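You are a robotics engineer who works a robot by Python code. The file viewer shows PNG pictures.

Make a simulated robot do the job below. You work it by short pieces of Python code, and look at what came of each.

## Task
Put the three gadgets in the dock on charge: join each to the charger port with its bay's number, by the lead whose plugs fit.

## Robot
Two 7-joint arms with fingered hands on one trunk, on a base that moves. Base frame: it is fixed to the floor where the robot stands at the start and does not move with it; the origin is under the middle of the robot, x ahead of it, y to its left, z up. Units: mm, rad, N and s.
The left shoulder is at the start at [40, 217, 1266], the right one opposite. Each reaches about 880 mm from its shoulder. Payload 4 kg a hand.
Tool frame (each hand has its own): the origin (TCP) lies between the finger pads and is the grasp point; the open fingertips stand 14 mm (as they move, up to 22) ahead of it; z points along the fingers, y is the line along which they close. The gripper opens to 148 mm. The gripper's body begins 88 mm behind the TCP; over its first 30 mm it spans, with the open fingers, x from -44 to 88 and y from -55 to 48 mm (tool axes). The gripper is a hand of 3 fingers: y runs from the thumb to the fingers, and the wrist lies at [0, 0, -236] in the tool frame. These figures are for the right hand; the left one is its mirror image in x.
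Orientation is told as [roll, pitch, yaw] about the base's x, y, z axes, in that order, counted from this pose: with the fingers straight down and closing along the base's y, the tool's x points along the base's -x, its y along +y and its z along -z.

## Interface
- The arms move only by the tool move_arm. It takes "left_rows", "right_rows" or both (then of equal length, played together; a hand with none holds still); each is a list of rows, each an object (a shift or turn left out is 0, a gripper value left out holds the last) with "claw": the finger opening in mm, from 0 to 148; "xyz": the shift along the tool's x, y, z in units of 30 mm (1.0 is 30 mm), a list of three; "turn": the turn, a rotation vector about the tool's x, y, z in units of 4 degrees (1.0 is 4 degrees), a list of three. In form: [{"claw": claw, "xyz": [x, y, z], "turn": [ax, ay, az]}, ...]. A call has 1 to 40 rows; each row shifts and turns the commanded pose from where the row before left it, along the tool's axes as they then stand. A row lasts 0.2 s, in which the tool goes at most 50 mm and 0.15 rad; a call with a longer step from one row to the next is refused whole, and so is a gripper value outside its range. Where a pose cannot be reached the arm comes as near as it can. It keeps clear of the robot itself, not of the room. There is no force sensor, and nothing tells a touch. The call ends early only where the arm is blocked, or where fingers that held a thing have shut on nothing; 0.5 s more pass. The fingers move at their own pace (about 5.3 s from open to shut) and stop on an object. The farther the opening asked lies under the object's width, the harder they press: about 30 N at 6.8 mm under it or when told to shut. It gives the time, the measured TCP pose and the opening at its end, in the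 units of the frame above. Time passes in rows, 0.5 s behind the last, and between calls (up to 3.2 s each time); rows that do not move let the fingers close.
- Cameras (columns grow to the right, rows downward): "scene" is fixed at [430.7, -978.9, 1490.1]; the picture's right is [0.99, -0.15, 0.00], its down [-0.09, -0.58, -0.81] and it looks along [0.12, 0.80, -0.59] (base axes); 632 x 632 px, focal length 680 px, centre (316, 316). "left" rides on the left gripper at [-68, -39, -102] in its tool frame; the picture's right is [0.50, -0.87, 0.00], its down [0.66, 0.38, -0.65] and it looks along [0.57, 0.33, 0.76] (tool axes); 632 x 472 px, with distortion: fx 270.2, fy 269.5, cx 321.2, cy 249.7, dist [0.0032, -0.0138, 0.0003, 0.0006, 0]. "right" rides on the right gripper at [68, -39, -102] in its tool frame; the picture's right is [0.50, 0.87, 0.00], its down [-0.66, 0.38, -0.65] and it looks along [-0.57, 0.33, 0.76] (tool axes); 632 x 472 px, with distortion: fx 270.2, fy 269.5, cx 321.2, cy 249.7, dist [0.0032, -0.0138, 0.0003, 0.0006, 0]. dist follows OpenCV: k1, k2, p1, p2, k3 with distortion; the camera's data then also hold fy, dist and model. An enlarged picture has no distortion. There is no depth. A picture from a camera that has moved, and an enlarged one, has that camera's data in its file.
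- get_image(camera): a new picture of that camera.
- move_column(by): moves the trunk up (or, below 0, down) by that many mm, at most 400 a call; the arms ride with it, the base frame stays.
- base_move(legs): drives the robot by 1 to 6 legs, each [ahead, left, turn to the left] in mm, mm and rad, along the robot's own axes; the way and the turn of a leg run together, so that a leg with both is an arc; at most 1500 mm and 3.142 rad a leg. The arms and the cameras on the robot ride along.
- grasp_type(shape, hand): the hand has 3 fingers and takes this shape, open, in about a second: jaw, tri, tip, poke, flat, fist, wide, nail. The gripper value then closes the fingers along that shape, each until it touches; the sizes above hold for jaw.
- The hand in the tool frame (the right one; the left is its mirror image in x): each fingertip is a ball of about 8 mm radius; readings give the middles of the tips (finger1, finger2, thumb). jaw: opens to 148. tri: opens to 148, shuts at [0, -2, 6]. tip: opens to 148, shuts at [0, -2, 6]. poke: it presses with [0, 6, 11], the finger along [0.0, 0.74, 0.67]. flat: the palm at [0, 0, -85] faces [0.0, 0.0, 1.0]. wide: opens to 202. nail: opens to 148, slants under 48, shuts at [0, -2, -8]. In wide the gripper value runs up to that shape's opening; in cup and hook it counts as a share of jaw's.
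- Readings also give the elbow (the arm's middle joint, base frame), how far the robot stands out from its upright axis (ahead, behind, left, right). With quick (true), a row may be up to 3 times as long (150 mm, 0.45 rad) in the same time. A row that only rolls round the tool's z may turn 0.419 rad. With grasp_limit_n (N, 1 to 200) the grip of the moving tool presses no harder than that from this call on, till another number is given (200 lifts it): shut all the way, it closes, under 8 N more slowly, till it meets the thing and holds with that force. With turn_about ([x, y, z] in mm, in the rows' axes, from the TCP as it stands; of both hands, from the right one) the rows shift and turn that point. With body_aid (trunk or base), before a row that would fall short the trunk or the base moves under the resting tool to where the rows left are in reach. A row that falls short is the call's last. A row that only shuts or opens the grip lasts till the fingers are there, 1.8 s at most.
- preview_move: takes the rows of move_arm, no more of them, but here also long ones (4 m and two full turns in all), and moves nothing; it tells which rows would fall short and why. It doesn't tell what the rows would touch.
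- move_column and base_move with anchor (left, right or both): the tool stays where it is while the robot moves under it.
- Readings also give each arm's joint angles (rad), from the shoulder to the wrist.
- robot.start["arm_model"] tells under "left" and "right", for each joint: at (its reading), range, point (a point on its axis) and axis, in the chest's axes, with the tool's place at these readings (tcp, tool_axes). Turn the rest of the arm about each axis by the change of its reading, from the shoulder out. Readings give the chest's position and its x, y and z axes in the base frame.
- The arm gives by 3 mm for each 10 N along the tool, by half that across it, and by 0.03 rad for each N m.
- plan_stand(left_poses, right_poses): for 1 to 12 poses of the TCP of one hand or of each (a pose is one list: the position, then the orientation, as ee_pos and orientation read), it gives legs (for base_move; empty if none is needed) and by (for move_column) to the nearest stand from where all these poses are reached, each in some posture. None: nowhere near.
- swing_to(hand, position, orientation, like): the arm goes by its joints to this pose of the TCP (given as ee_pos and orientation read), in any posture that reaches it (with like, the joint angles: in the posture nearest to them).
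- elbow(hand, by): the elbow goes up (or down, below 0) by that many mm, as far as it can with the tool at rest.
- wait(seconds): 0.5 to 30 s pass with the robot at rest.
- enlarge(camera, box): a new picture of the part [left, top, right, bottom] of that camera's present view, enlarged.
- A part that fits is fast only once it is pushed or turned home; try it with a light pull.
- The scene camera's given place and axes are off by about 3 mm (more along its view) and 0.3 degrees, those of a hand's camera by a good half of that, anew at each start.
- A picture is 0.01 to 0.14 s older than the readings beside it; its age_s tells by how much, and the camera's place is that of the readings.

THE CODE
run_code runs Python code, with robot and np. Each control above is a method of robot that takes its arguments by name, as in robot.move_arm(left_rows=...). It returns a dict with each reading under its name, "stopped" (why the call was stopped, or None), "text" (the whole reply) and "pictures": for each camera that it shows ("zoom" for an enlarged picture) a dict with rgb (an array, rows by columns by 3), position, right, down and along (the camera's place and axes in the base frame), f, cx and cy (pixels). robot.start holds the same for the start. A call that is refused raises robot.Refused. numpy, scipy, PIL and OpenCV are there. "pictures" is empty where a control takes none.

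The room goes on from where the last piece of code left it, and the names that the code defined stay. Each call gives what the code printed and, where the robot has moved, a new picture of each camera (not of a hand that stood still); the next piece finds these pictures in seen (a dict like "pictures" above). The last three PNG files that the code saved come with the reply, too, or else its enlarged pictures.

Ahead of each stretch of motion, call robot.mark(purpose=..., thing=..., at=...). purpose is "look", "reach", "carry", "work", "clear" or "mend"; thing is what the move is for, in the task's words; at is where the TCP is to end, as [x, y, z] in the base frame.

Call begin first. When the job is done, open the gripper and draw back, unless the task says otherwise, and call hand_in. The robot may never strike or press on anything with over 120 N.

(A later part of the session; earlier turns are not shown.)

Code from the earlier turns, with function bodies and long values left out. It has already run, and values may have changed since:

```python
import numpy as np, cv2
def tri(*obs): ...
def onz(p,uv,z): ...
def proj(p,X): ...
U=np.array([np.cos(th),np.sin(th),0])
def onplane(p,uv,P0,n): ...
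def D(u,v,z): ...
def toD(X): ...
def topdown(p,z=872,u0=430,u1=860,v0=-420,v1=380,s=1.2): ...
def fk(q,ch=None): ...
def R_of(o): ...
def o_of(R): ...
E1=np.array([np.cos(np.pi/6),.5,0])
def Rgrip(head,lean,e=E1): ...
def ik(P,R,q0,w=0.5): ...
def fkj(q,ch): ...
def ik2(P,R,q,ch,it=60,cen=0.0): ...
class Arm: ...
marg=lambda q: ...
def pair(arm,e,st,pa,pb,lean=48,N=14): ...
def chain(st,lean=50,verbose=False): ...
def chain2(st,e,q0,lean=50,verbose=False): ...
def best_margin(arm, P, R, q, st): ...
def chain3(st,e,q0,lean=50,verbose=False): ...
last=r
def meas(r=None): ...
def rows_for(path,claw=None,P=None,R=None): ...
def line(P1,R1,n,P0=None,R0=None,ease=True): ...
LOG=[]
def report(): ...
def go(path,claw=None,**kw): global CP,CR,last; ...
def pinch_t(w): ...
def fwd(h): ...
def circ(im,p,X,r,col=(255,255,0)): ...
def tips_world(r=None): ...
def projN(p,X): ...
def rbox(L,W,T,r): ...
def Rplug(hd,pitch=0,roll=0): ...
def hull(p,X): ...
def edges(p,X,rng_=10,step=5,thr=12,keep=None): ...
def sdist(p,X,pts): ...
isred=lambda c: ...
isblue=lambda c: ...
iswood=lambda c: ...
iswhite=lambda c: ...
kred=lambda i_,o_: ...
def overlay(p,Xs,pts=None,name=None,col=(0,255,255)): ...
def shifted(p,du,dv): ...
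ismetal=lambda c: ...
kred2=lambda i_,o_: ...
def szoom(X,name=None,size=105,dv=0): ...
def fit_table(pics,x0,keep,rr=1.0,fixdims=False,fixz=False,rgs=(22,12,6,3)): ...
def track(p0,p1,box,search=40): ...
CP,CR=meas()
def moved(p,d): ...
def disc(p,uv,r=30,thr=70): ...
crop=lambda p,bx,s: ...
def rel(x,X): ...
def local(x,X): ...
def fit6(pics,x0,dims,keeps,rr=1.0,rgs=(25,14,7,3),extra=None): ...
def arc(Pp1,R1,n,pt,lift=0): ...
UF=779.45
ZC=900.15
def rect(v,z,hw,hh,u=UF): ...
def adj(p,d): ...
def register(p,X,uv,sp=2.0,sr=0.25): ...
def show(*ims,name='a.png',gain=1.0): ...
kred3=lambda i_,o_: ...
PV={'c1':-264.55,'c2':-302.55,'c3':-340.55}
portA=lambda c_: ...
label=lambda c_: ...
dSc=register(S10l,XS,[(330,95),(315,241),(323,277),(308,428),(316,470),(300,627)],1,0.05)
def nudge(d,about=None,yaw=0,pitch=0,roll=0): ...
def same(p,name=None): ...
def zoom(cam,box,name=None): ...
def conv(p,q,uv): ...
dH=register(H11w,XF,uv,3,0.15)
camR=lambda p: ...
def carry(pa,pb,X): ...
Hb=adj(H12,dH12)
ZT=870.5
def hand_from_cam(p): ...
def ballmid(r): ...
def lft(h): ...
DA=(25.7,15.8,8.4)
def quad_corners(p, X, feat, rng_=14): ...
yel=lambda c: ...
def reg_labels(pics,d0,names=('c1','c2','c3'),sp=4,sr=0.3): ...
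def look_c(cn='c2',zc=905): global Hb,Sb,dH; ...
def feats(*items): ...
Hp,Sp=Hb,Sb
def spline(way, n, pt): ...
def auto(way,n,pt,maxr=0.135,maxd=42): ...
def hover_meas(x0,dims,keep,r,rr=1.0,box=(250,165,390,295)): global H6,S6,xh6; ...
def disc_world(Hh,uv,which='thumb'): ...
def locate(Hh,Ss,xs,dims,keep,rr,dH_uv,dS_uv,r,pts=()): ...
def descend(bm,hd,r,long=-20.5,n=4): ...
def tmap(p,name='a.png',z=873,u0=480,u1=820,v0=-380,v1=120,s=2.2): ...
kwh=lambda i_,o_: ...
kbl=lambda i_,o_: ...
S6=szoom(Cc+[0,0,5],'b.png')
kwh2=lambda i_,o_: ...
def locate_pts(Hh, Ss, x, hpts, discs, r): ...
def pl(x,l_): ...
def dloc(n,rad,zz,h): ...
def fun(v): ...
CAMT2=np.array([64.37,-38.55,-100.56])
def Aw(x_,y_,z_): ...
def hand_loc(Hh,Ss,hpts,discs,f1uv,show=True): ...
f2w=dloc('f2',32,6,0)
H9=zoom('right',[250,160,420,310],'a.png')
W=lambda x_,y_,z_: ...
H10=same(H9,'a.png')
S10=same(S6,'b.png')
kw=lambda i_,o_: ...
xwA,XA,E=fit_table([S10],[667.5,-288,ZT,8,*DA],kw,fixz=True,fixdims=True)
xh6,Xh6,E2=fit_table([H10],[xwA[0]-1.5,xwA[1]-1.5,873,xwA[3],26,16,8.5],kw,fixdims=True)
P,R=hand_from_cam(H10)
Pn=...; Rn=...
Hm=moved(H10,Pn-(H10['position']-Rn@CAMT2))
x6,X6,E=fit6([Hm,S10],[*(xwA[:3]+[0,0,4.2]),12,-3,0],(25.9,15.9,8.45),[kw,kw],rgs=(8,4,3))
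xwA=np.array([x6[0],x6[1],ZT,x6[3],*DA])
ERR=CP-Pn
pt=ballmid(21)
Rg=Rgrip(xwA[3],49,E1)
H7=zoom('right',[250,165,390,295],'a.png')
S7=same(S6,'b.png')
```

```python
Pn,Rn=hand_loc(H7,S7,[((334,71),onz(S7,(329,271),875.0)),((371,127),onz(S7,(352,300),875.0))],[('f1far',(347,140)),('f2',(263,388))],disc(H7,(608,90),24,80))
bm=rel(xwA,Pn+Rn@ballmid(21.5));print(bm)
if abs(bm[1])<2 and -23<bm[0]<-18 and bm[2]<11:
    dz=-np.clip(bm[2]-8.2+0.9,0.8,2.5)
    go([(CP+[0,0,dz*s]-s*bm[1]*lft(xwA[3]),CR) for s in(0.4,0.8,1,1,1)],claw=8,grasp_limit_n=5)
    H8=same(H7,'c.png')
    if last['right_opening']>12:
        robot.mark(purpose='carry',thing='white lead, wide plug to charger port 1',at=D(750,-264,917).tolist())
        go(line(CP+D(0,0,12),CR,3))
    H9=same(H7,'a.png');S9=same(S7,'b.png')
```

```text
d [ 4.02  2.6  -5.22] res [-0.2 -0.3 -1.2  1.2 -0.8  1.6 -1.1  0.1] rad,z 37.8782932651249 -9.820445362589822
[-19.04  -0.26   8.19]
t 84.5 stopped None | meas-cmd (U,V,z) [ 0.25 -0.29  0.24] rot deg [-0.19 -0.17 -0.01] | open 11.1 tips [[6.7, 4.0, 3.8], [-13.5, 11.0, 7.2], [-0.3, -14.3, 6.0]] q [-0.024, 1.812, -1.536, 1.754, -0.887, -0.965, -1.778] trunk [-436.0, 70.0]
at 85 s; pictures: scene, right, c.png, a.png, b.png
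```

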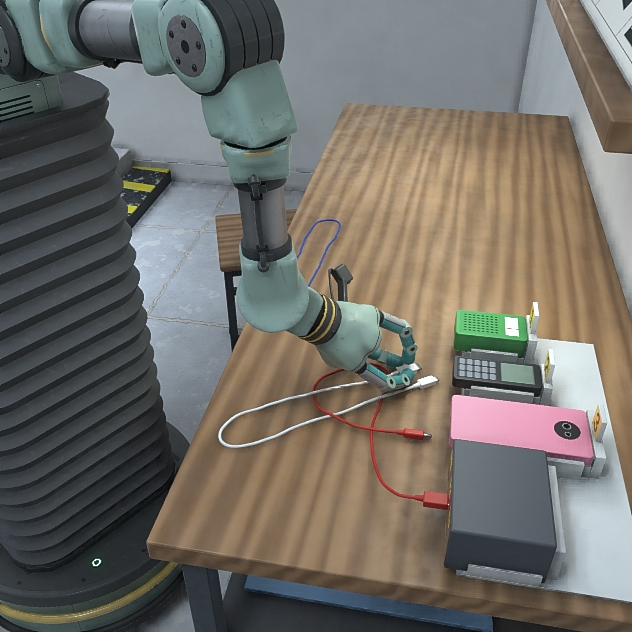

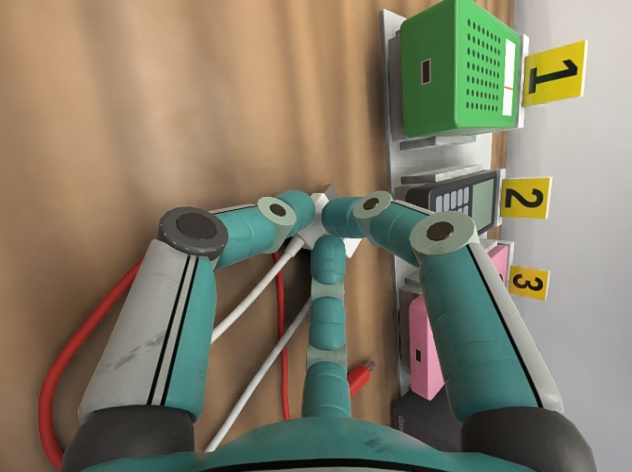

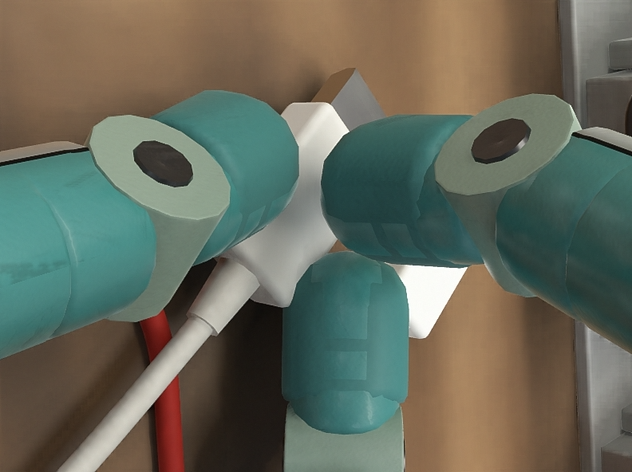

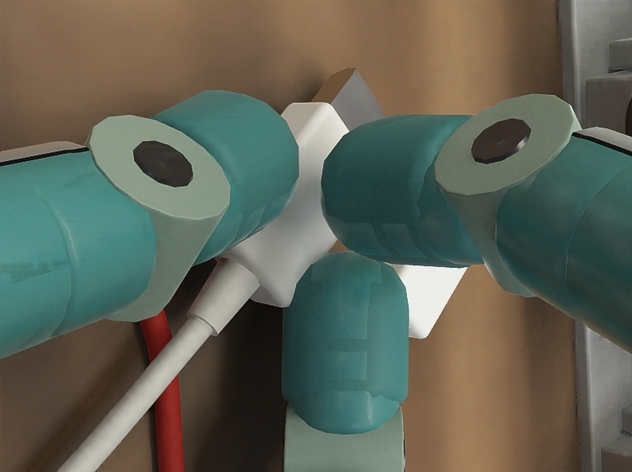

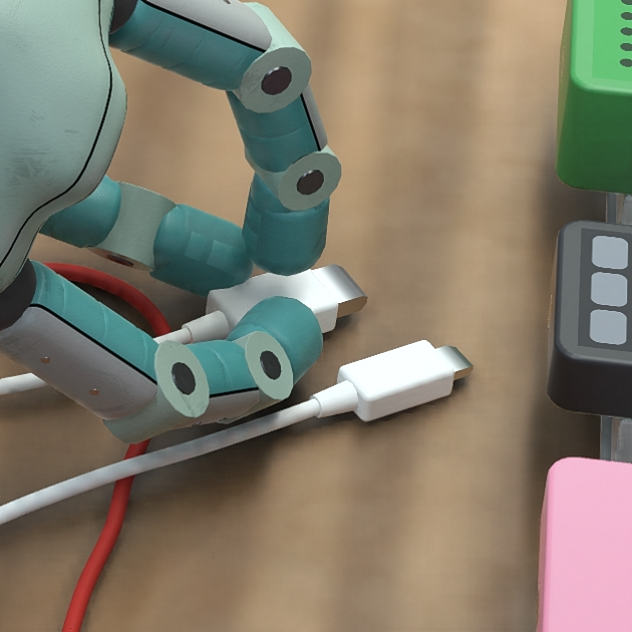

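```python
robot.mark(purpose='carry',thing='white lead, wide plug to charger port 1',at=D(750,-264,917).tolist())
go(line(CP+D(0,0,14),CR,3))
H9=same(H7,'a.png');S9=same(S7,'b.png')
```

```text
t 85.5 stopped None | meas-cmd (U,V,z) [-0.39  0.33 -0.66] rot deg [-0.19 -0.17 -0.01] | open 11.1 tips [[6.7, 4.0, 3.8], [-13.5, 11.0, 7.2], [-0.3, -14.3, 6.0]] q [-0.024, 1.848, -1.538, 1.782, -0.892, -0.963, -1.77] trunk [-436.0, 70.0]
at 86 s; pictures: scene, right, a.png, b.png
```

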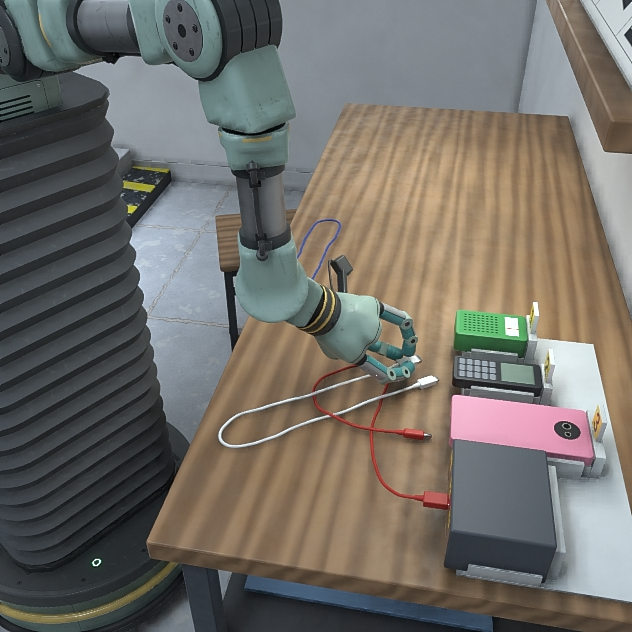

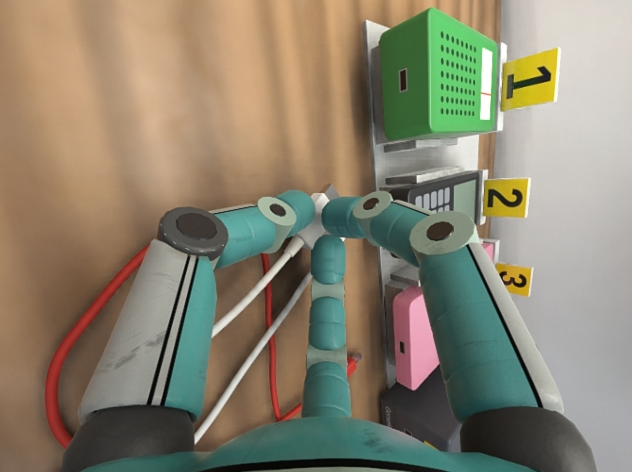

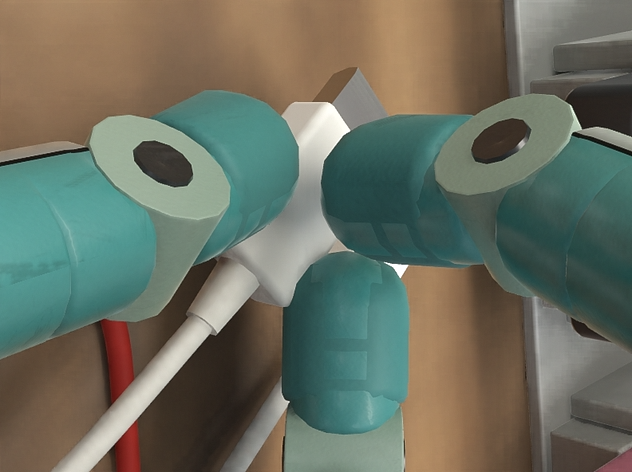

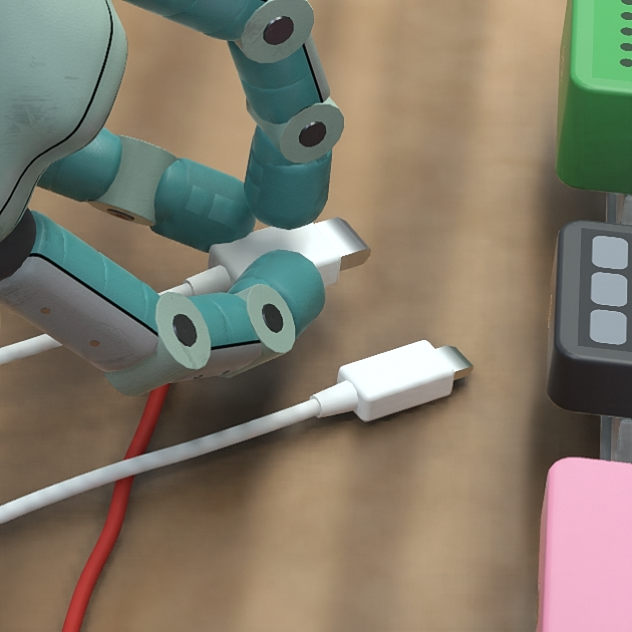

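```python
pt=pinch_t(16);Pp0=CP+CR@pt;print(toD(Pp0))
way=[(0.2,D(708,-80,935),Rgrip(9,49,E1)),(0.5,D(722,-170,955),Rgrip(-8,50,E1)),(0.82,D(732,-258,932),Rgrip(-19,50,E1)),(1,D(737,-264.5,906.5),Rgrip(-19,50,E1))]
go(auto(way,22,pt))
# the charger has moved 0.55 mm back; keep the model, shift the scene registration with it
dSc=dSc.copy();dSc[:3]-=0.55*U
Hw=look_c('c1')
x11,X11,E=fit6([Hb,Sb],[*D(760,-264.5,900.5),-19,1,0],DA,[kw,kw]);print(toD(x11[:3]))
show(overlay(Hb,[X11,np.array(portA('c1'))],E[0]),overlay(Sb,[X11,np.array(portA('c1'))],E[1]),name='c.png')
```

```text
[708.67 -71.56 894.75]
t 90.4 stopped None | meas-cmd (U,V,z) [ 1.32  1.38 -0.93] rot deg [-0.31 -0.02 -0.08] | open 11.2 tips [[6.7, 4.0, 3.8], [-13.1, 10.4, 6.3], [-0.3, -14.3, 6.0]] q [0.093, 1.812, -1.887, 1.55, -0.639, -0.97, -1.391] trunk [-436.0, 70.0]
labels [38, 0, 7] rms 1.68 [ 0.84 -3.49 -7.53] [-0.11 -0.39  0.31]
[ 633.93 -497.15  899.35  -15.79   -0.08    4.39] [29, 17] [0.77, 0.81]
[ 761.25 -263.68  899.35]
at 90 s; pictures: scene, right, a.png, b.png, c.png
```

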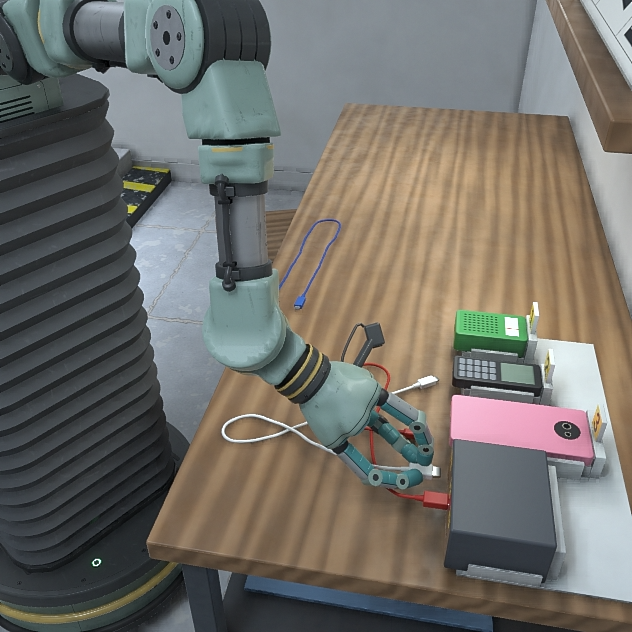

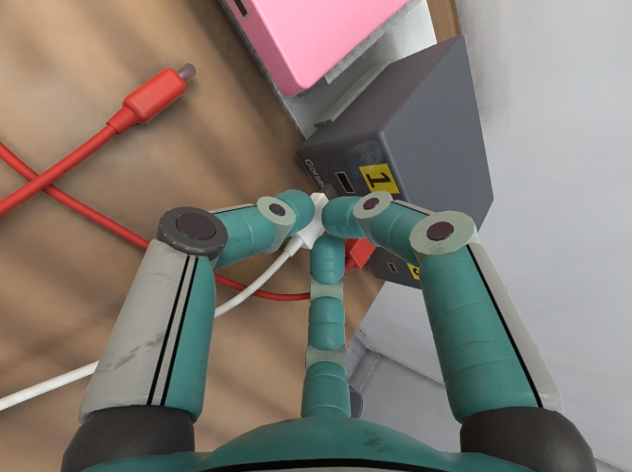

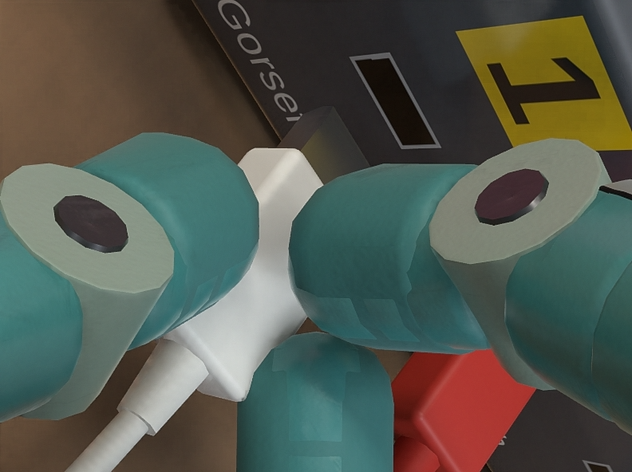

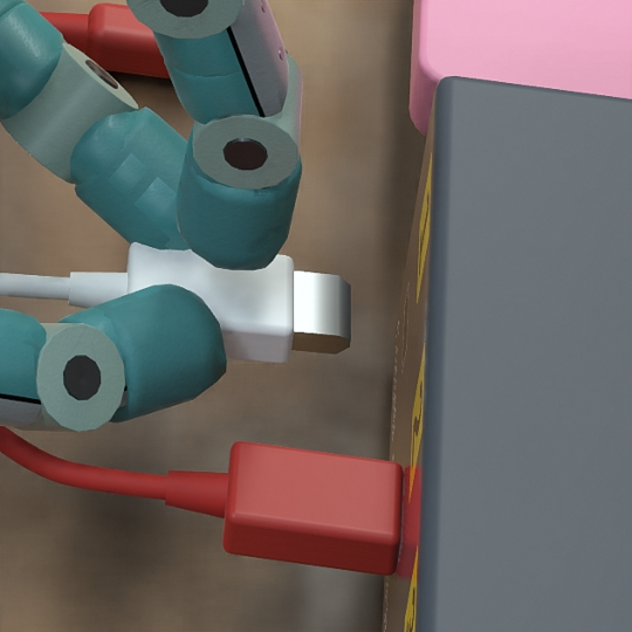

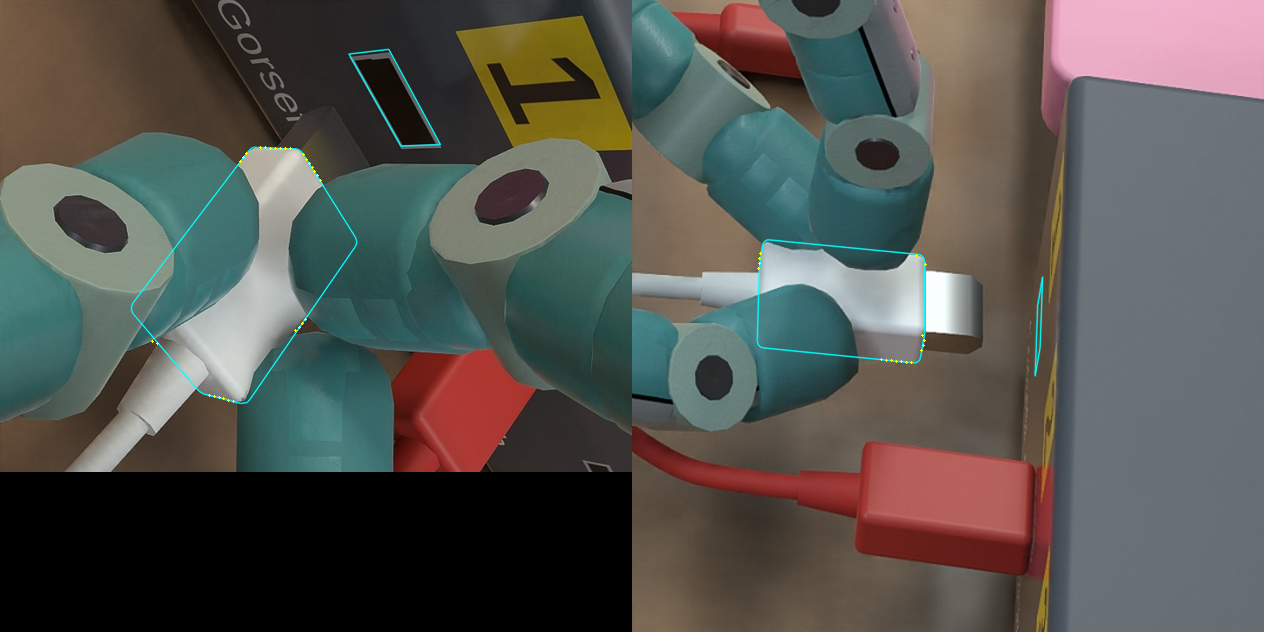

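```python
portC=lambda v,z,u=UF:rect(v,z,5.4,2.42,u)
def rereg(X,uv,sp=2,sr=0.15):
    global Hb,dH
    d_=register(Hb,X,uv,sp,sr);Hb=adj(Hb,d_);dH=dH+d_
rereg(portA('c1')+label('c1')[:2]+portC(PV['c3'],ZC)[:2],[(349,56),(390,53),(441,148),(403,149),(456,32),(583,15),(583,461),(609,468)]);print(toD(dH[:3]),dH[3:])
F=feats(('rear-left',(301,152),(294,271)),('tip-left',(333,106),(351,282)),('boot',(137,420),(70,288)))
print('red ref',proj(Sb,D(743.8,-302.55,900.15)),proj(Sb,D(779.1,-302.55,900.15)))
xr,Xr,E=fit6([Sb],[*D(779.1,-302.55,900.15),-19,0,0],DA,[kred],rgs=(8,3));print(toD(xr[:3]))
x11,X11,E=fit6([Hb,Sb],x11,DA,[kw,kw],rgs=(7,3),extra=[(Hb,(301,152),(0,6,2.25)),(Sb,(294,271),(0,6,2.25)),(Sb,(292,332),(0,-6,2.25)),(Sb,(291,350),(0,-6,-2.25)),(Hb,(333,106),(9,5.5,0.85)),(Sb,(351,282),(9,5.5,0.85)),(Hb,(137,420),(-35.4,0,0)),(Sb,(70,288),(-35.4,0,0))]);print(toD(x11[:3]),toD(x11[:3]+Rplug(*x11[3:])@[9,0,0]))
```

```text
reg [ 0.66 -0.64 -0.67] [ 0.11 -0.05  0.13] res [ 0.2  0.5 -0.7 -1.3  0.2 -0.5 -1.4  0.1  0.5  0.4  0.7  1.1 -0.   0.7  0.5 -1.3]
[ 1.5  -4.12 -8.2 ] [ 0.   -0.44  0.44]
rear-left [ 761.61 -257.76  901.97] [0.41, 0.41]
tip-left [ 770.32 -257.7   900.82] [0.05, 0.05]
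boot [ 726.76 -265.16  898.83] [0.36, 0.36]
red ref [164.12 483.62] [397.7  517.83]
[ 637.79 -540.64  900.99  -19.08    0.93    1.02] [73] [0.26]
[ 779.05 -303.54  900.99]
[ 634.38 -497.29  899.27  -16.23    0.44    4.23] [28, 16] [0.87, 1.32]
[ 761.72 -263.66  899.27] [ 770.71 -263.22  899.34]
at 90 s; pictures: none, as the robot has not moved
```

```python
robot.mark(purpose='work',thing='white lead, wide plug into charger port 1',at=(CP+D(18,-1,0.5)).tolist())
go(line(*nudge((6.4,-1.35,0.45),D(770.6,-263.2,899.7),yaw=-2.6,roll=-1.5,pitch=-0.5),3))
def relook():
    global Hb,Sb,Hp,Sp
    Hp,Sp=Hb,Sb;Hb=adj(same(Hp,'a.png'),dH);Sb=adj(same(Sp,'b.png'),dSc)
relook();print(track(Hp,Hb,(120,335,250,440)))
```

```text
t 91.4 stopped None | meas-cmd (U,V,z) [ 1.15  1.63 -0.49] rot deg [ 0.25 -0.14  0.02] | open 11.2 tips [[6.7, 4.0, 3.8], [-13.1, 10.4, 6.3], [-0.3, -14.3, 6.0]] q [0.08, 1.824, -1.834, 1.559, -0.581, -0.901, -1.47] trunk [-436.0, 70.0]
[0.02 0.03 1.  ]
at 91 s; pictures: scene, right, a.png, b.png
```

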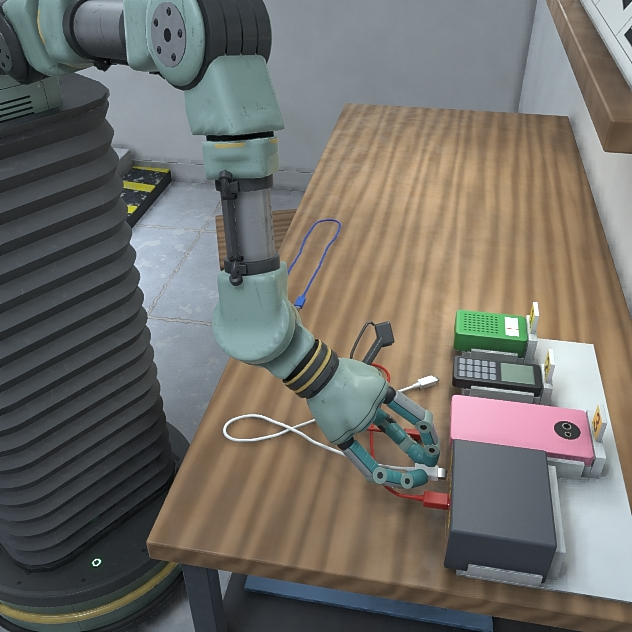

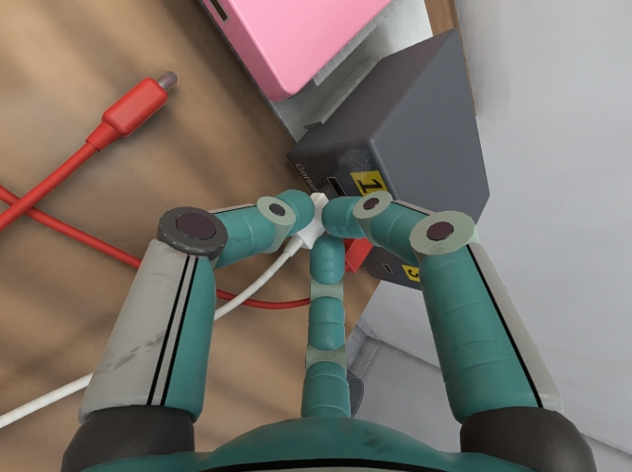

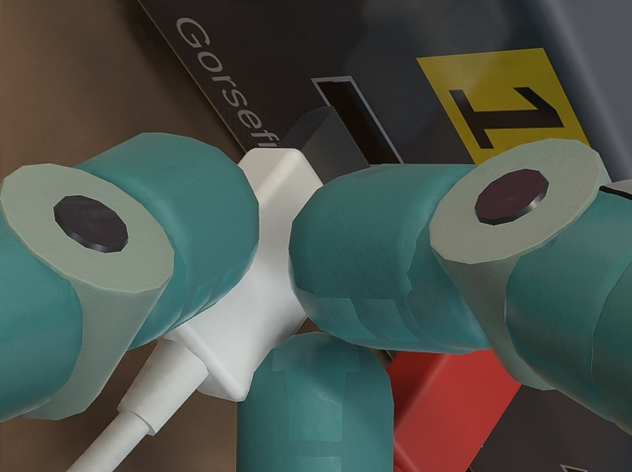

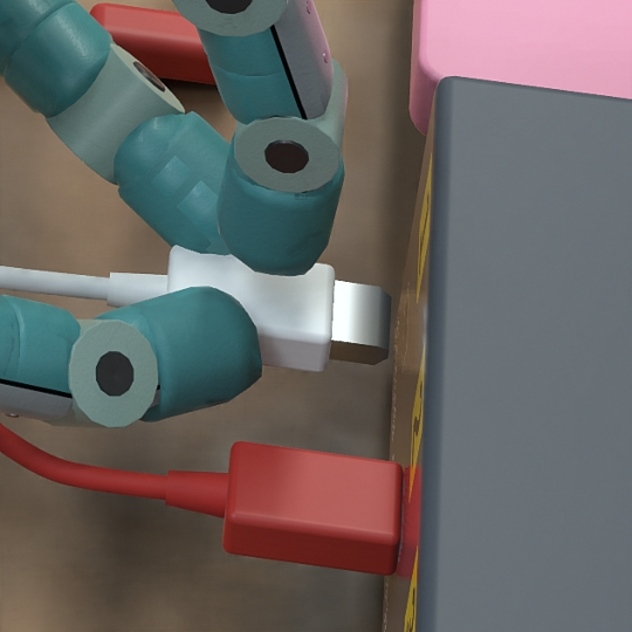

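```python
rereg(portA('c1')[:2]+label('c1')[:2]+portC(PV['c3'],ZC)[:1],[(311,79),(351,76),(417,58),(543,47),(560,464)],1.5,0.1)
F=feats(('rear-left',(301,152),(334,281)),('tip-left',(333,106),(391,294)),('boot',(137,420),(109,289)))
tipc=F[1]-[0,5.5,0.95];dV=PV['c1']-tipc[1];dz=ZC-tipc[2];print(dV,dz)
if abs(dV)<1.3 and abs(dz)<1.3:
    go([(CP+D(1.4,dV,dz),CR),(CP+D(3.2,dV,dz),CR),(CP+D(5.2,dV,dz),CR)])
    relook();print(track(Hp,Hb,(120,335,250,440)),track(Sp,Sb,(285,280,345,378),60))
```

```text
reg [-0.18  0.57  2.91] [-0.   -0.07 -0.  ] res [-0.  -1.2 -0.3 -1.2 -0.1  0.9  0.2  1.   0.4  0.4]
rear-left [ 767.96 -259.06  902.38] [0.43, 0.43]
tip-left [ 776.65 -259.39  901.24] [0.03, 0.03]
boot [ 732.77 -264.93  899.55] [0.23, 0.23]
0.33514990737711514 -0.13606489210758355
t 92.3 stopped None | meas-cmd (U,V,z) [-0.79  1.04 -1.06] rot deg [ 0.14 -0.16  0.01] | open 11.2 tips [[6.7, 4.0, 3.8], [-13.1, 10.4, 6.3], [-0.3, -14.3, 6.0]] q [0.079, 1.82, -1.826, 1.543, -0.593, -0.883, -1.466] trunk [-436.0, 70.0]
[-3.29  1.69  0.99] [24.6   1.62  0.99]
at 92 s; pictures: scene, right, a.png, b.png
```

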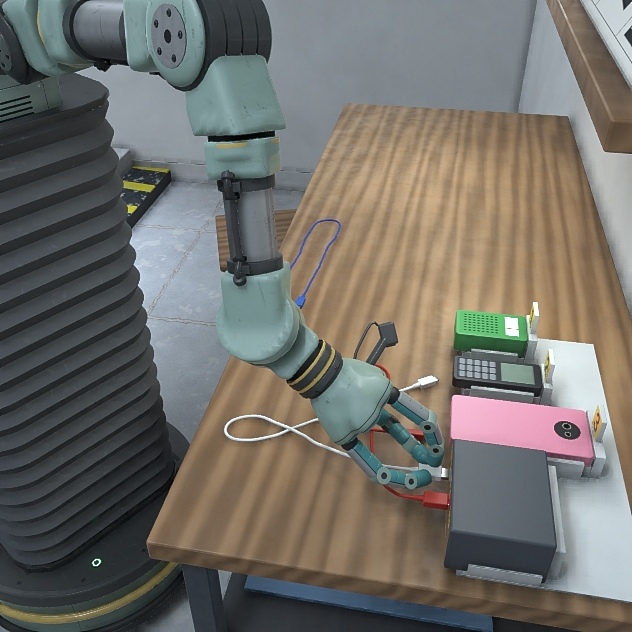

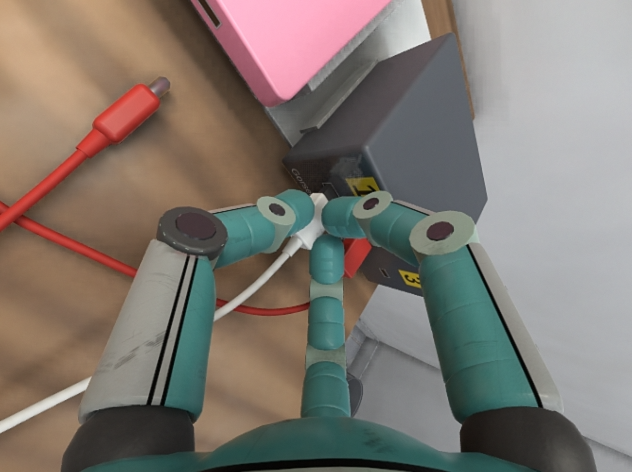

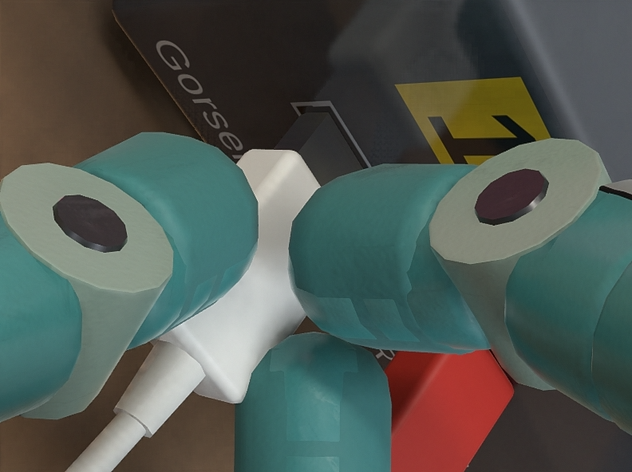

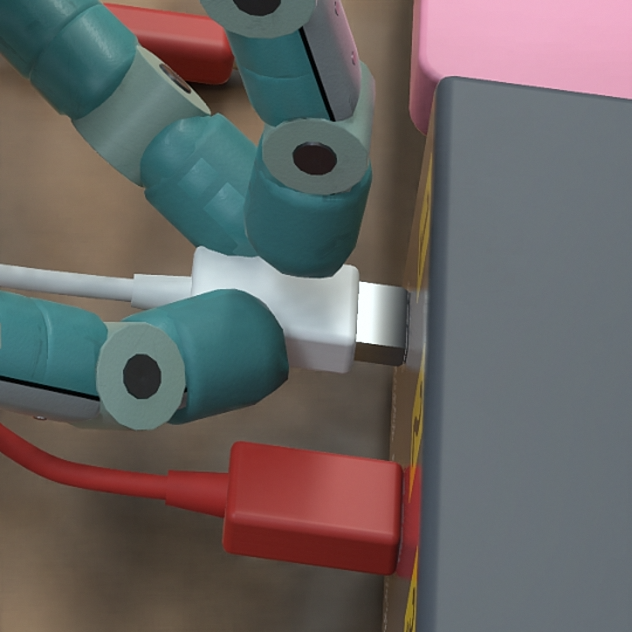

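```python
go([(CP+D(k_,0,0),CR) for k_ in(1.5,3,4.5,6,7.5)],grasp_limit_n=8)
relook();print(track(Hp,Hb,(120,335,250,440)),'plug',track(Sp,Sb,(325,280,365,378),60),'finger',track(Sp,Sb,(95,322,190,430),60))
```

```text
t 94.0 stopped None | meas-cmd (U,V,z) [0.13 0.55 0.04] rot deg [ 0.21 -0.17  0.04] | open 9.5 tips [[9.5, 7.2, 5.6], [-7.4, 5.2, 4.3], [-0.9, -11.8, 6.3]] q [0.079, 1.815, -1.813, 1.517, -0.607, -0.857, -1.463] trunk [-436.0, 70.0]
[-40.    19.29   0.69] plug [33.63  7.02  0.84] finger [ 60.   -28.36   0.96]
at 94 s; pictures: scene, right, a.png, b.png
```

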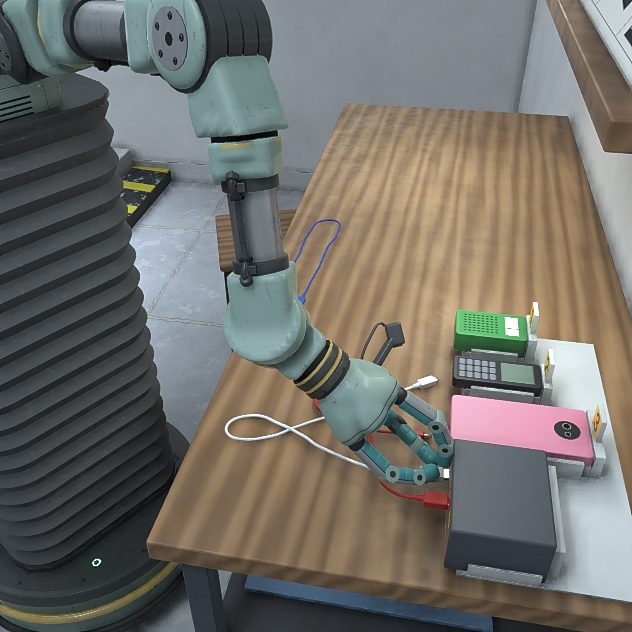

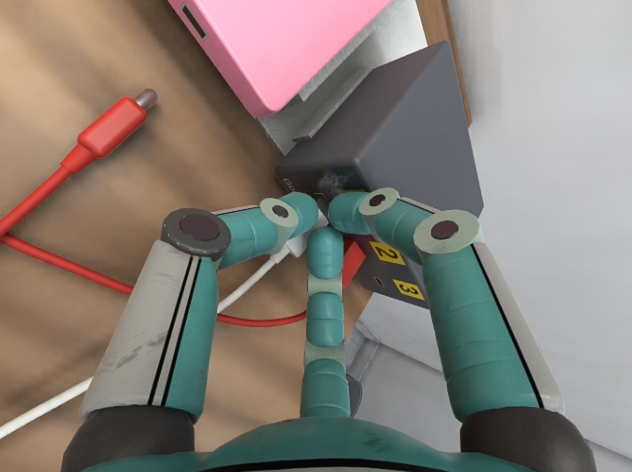

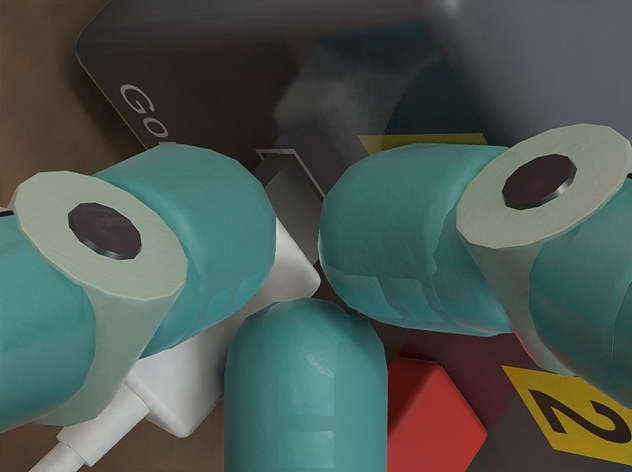

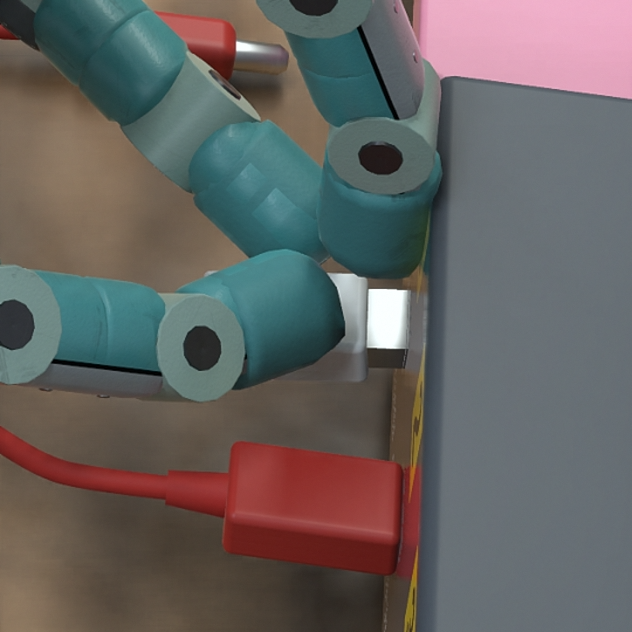

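```python
Hw=zoom('right',[260,150,440,305],'c.png');dH=reg_labels([Hw],dH,names=('c2','c3'));Hb=adj(same(Hb),dH)
F=feats(('front-right top',(316,272),(362,347)))
x11,X11,E=fit6([Hb,Sb],[*D(773.3,-264.5,899),-19,8,0],DA,[kw,kw],rgs=(16,7,3),extra=[(Hb,(76,447),(-35.4,0,0)),(Sb,(368,289),(0,6,2.25)),(Sb,(367,350),(0,-6,2.25)),(Sb,(367,368),(0,-6,-2.25))]);print(toD(x11[:3]),toD(x11[:3]+Rplug(*x11[3:])@[9,0,0]))
show(overlay(Hb,[X11,np.array(portA('c1'))],E[0]),overlay(Sb,[X11,np.array(portA('c1'))],E[1]))
def hand2(Hh): R=hand_from_cam(Hh)[1];return Hh['position']-R@CAMT2,R
P,R=hand2(Hb);Rp=Rplug(*x11[3:]);print('tips in plug frame',[Rp.T@(P+R@np.array(t)-x11[:3]) for t in last['right_fingertips']],toD(CP-P))
P_,R_=hand2(Hp);print('before',[toD(P_+R_@np.array(t)) for t in LOG[-2][2]['right_fingertips']])
```

```text
labels [39, 40] rms 0.44 [ 1.78 -3.15 -5.06] [-0.03 -0.48  0.44]
front-right top [ 772.83 -271.46  901.94] [0.39, 0.39]
[ 645.25 -501.97  898.37  -18.21    6.14    3.22] [15, 8] [0.64, 0.4]
[ 773.52 -264.54  898.37] [ 782.47 -264.42  899.33]
tips in plug frame [array([ 0.84,  1.18, 22.43]), array([-11.64,  -5.66,  13.  ]), array([-11.39,  12.  ,   8.17])] [-2.56 -0.82  2.8 ]
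before [array([ 759.71, -263.4 ,  918.72]), array([ 752.11, -278.75,  906.65]), array([ 752.1 , -250.95,  905.47])]
at 94 s; pictures: c.png, a.png
```

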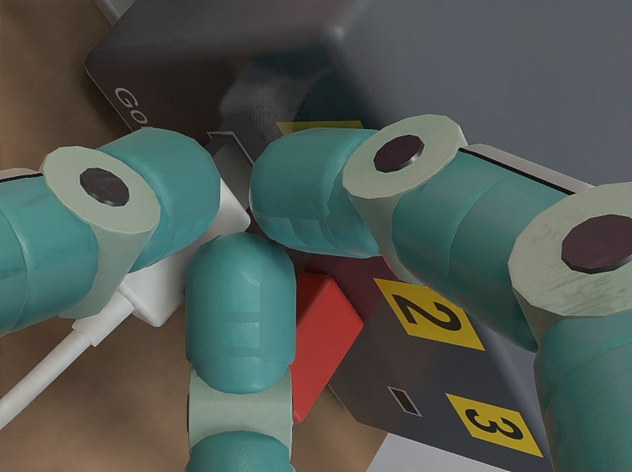

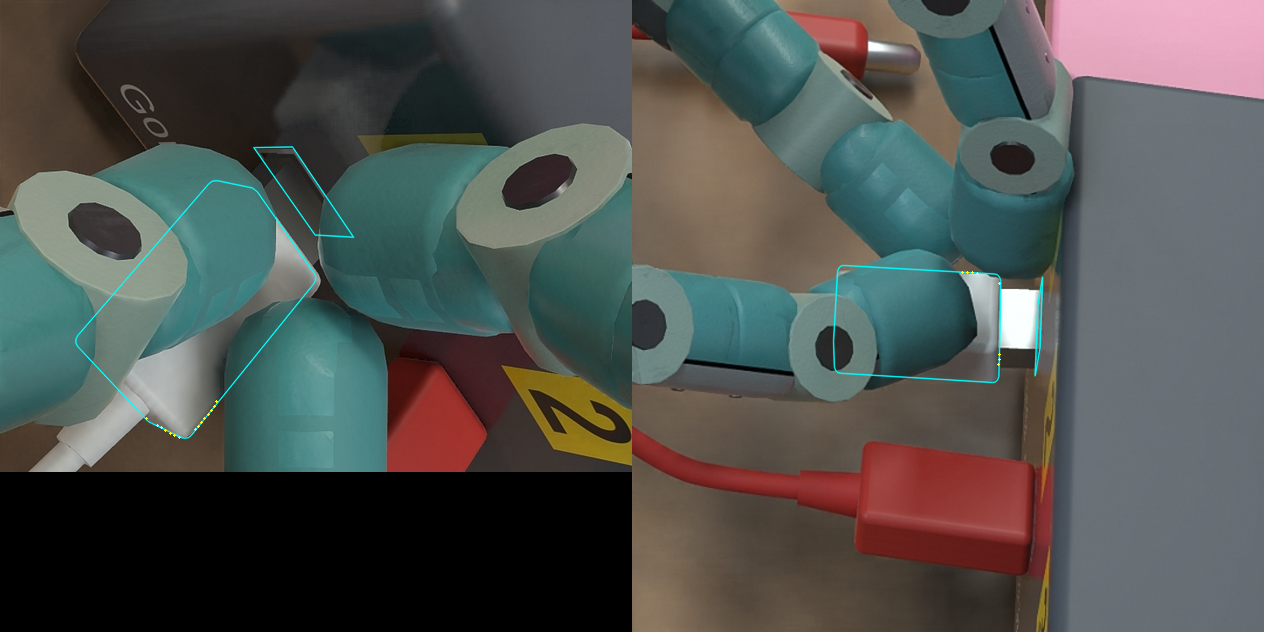

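```python
bm0=toD(P+R@ballmid(20.5));tgt=np.array([751.3,-264.6,897.0]);dd=tgt-bm0;print(bm0,dd)
robot.mark(purpose='mend',thing='white lead, wide plug',at=(CP+D(*dd)).tolist())
steps=[(0.15,1.2),(0.4,1.8),(0.7,1.5),(0.9,-0.25*abs(dd[2])),(1,-0.7*abs(dd[2])),(1,dd[2])]
go([(CP+D(s*dd[0],s*dd[1],z_),CR) for s,z_ in steps],claw=25,grasp_limit_n=5)
relook()
```

```text
[ 758.19 -262.89  903.54] [-6.89 -1.71 -6.54]
t 95.7 stopped None | meas-cmd (U,V,z) [-0.37  0.99  0.59] rot deg [ 0.15 -0.23 -0.03] | open 26.8 tips [[18.7, 11.4, 5.4], [-17.8, 10.5, 5.8], [-0.4, -20.8, 5.3]] q [0.077, 1.806, -1.827, 1.527, -0.588, -0.887, -1.464] trunk [-436.0, 70.0]
at 96 s; pictures: scene, right, a.png, b.png
```

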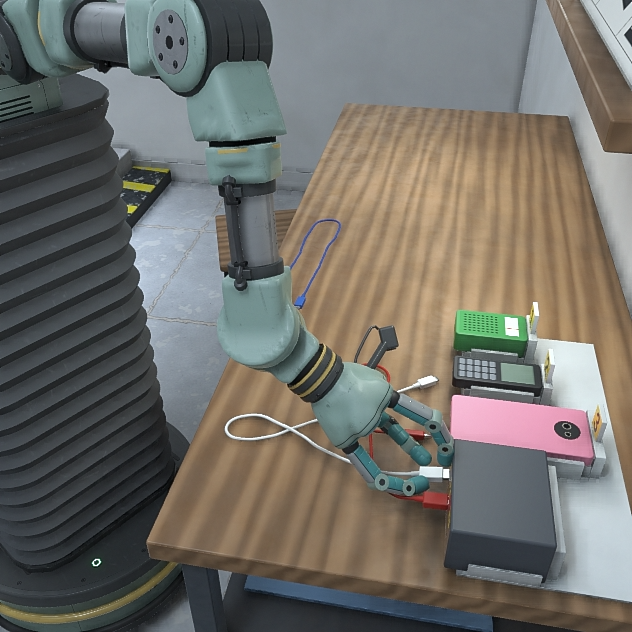

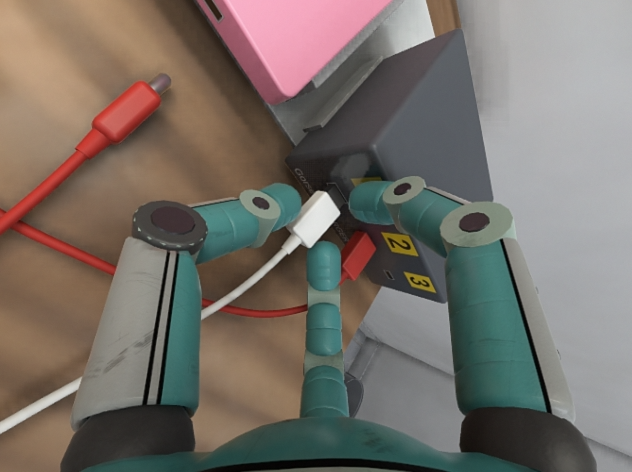

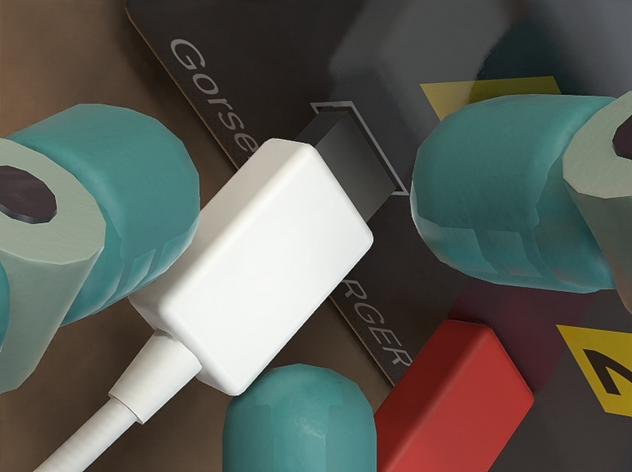

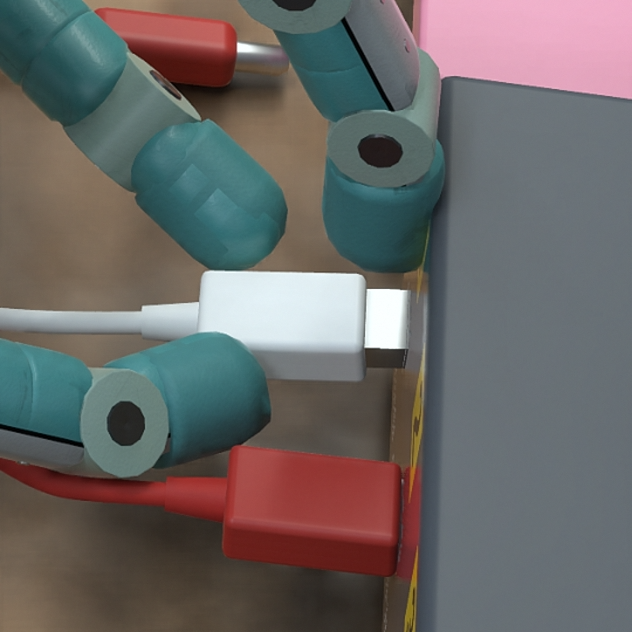

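```python
Hw=zoom('right',[280,150,460,305]);dH=reg_labels([Hw],dH,names=('c1','c2','c3'));Hb=adj(same(Hb),dH)
x11,X11,E=fit6([Hb,Sb],x11,DA,[kw,kw],rgs=(12,6,3),extra=[(Hb,(128,409),(-35.4,0,0)),(Sb,(142,322),(-35.4,0,0)),(Sb,(367,289),(0,6,2.25)),(Sb,(365,349),(0,-6,2.25))]);print(toD(x11[:3]),toD(x11[:3]+Rplug(*x11[3:])@[9,0,0]))
P,R=hand2(Hb);Rp=Rplug(*x11[3:]);bmp=Rp.T@(P+R@ballmid(21)-x11[:3]);print(bmp)
if abs(bmp[1])<2 and -25<bmp[0]<-19 and bmp[2]<3:
    dd=np.array([np.clip(-21.3-bmp[0],0,2.5),-bmp[1],np.clip(0.3-bmp[2],-1,1.5)]);print(dd)
    go([(CP+D(*(dd*s)),CR) for s in(0.4,0.8,1,1,1)],claw=6,grasp_limit_n=5)
    relook()
```

```text
labels [0, 48, 40] rms 0.27 [ 0.97 -1.95 -5.54] [-0.06 -0.48  0.31]
[ 644.87 -502.16  898.84  -18.07    8.77    1.97] [57, 32] [0.67, 1.06]
[ 773.22 -264.85  898.84] [ 782.12 -264.71  900.21]
[-21.46   1.22   2.58]
[ 0.16 -1.22 -1.  ]
t 97.1 stopped None | meas-cmd (U,V,z) [ 0.59  1.11 -0.71] rot deg [ 0.18 -0.2  -0.17] | open 17.6 tips [[11.6, 5.7, 3.9], [-13.1, 8.6, 4.6], [-0.1, -17.4, 6.3]] q [0.077, 1.799, -1.833, 1.518, -0.595, -0.888, -1.452] trunk [-436.0, 70.0]
at 97 s; pictures: scene, right, a.png, b.png
```

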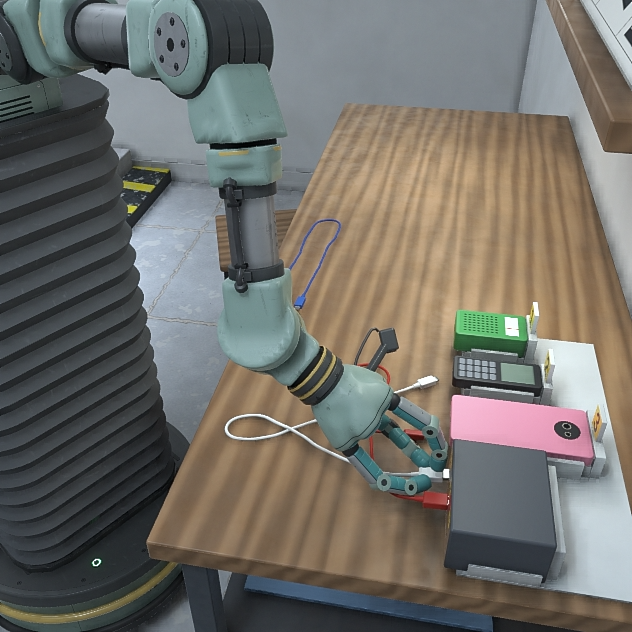

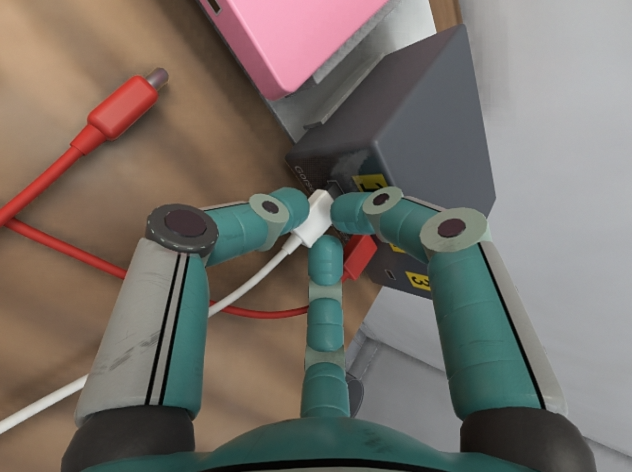

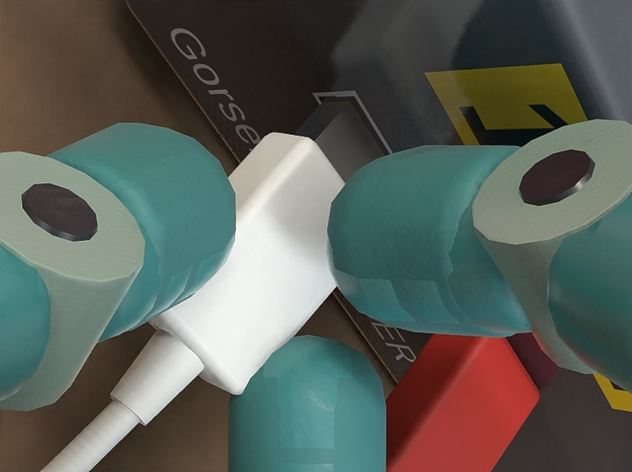

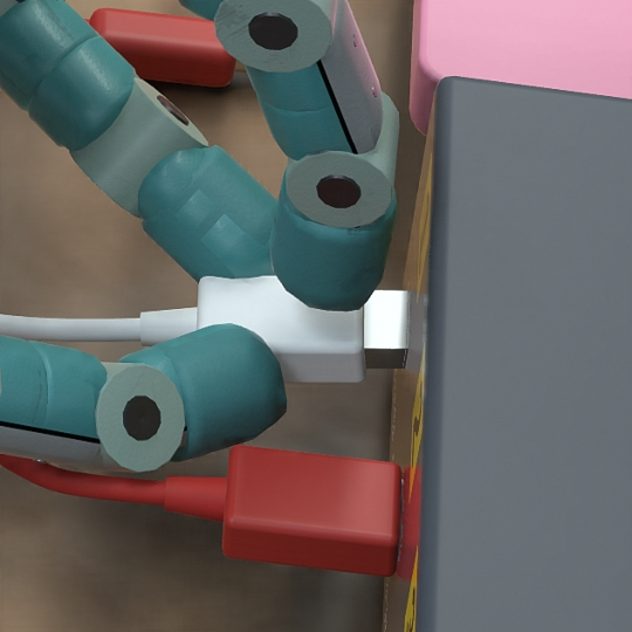

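```python
go(line(*nudge((1.2,0.5,5.0)),3))
def seat_look(names,cn,keep,dims,x0,ex=None):
    global dH,Hb,x11
    relook();Hw=zoom('right',[280,150,460,305]);dH=reg_labels([Hw],dH,names=names);Hb=adj(same(Hb),dH)
    x11,X11,E=fit6([Hb,Sb],x0,dims,[keep,keep],rgs=(20,12,6,3));print(toD(x11[:3]))
    show(overlay(Hb,[X11],E[0]),overlay(Sb,[X11],E[1]),name='c.png')
    P,R=hand2(Hb);print('tips',[toD(P+R@np.array(t)) for t in last['right_fingertips']])
seat_look(('c1','c3'),'c1',kw,DA,[*D(773.7,-264.5,900),-19,0,0])
```

```text
t 98.0 stopped None | meas-cmd (U,V,z) [-0.01  1.34 -0.51] rot deg [ 0.17 -0.06 -0.09] | open 17.9 tips [[11.6, 5.7, 3.9], [-13.1, 8.6, 4.6], [-0.1, -17.4, 6.3]] q [0.077, 1.808, -1.829, 1.522, -0.602, -0.88, -1.45] trunk [-436.0, 70.0]
labels [1, 41] rms 0.77 [ 1.52 -2.59 -5.47] [-0.09 -0.42  0.4 ]
[ 644.26 -502.    900.15  -14.92    4.99   -0.28] [32, 10] [0.6, 0.75]
[ 772.6  -264.9   900.15]
tips [array([ 765.74, -265.17,  919.06]), array([ 752.88, -279.79,  903.57]), array([ 754.24, -250.85,  900.64])]
at 98 s; pictures: scene, right, a.png, b.png, c.png
```

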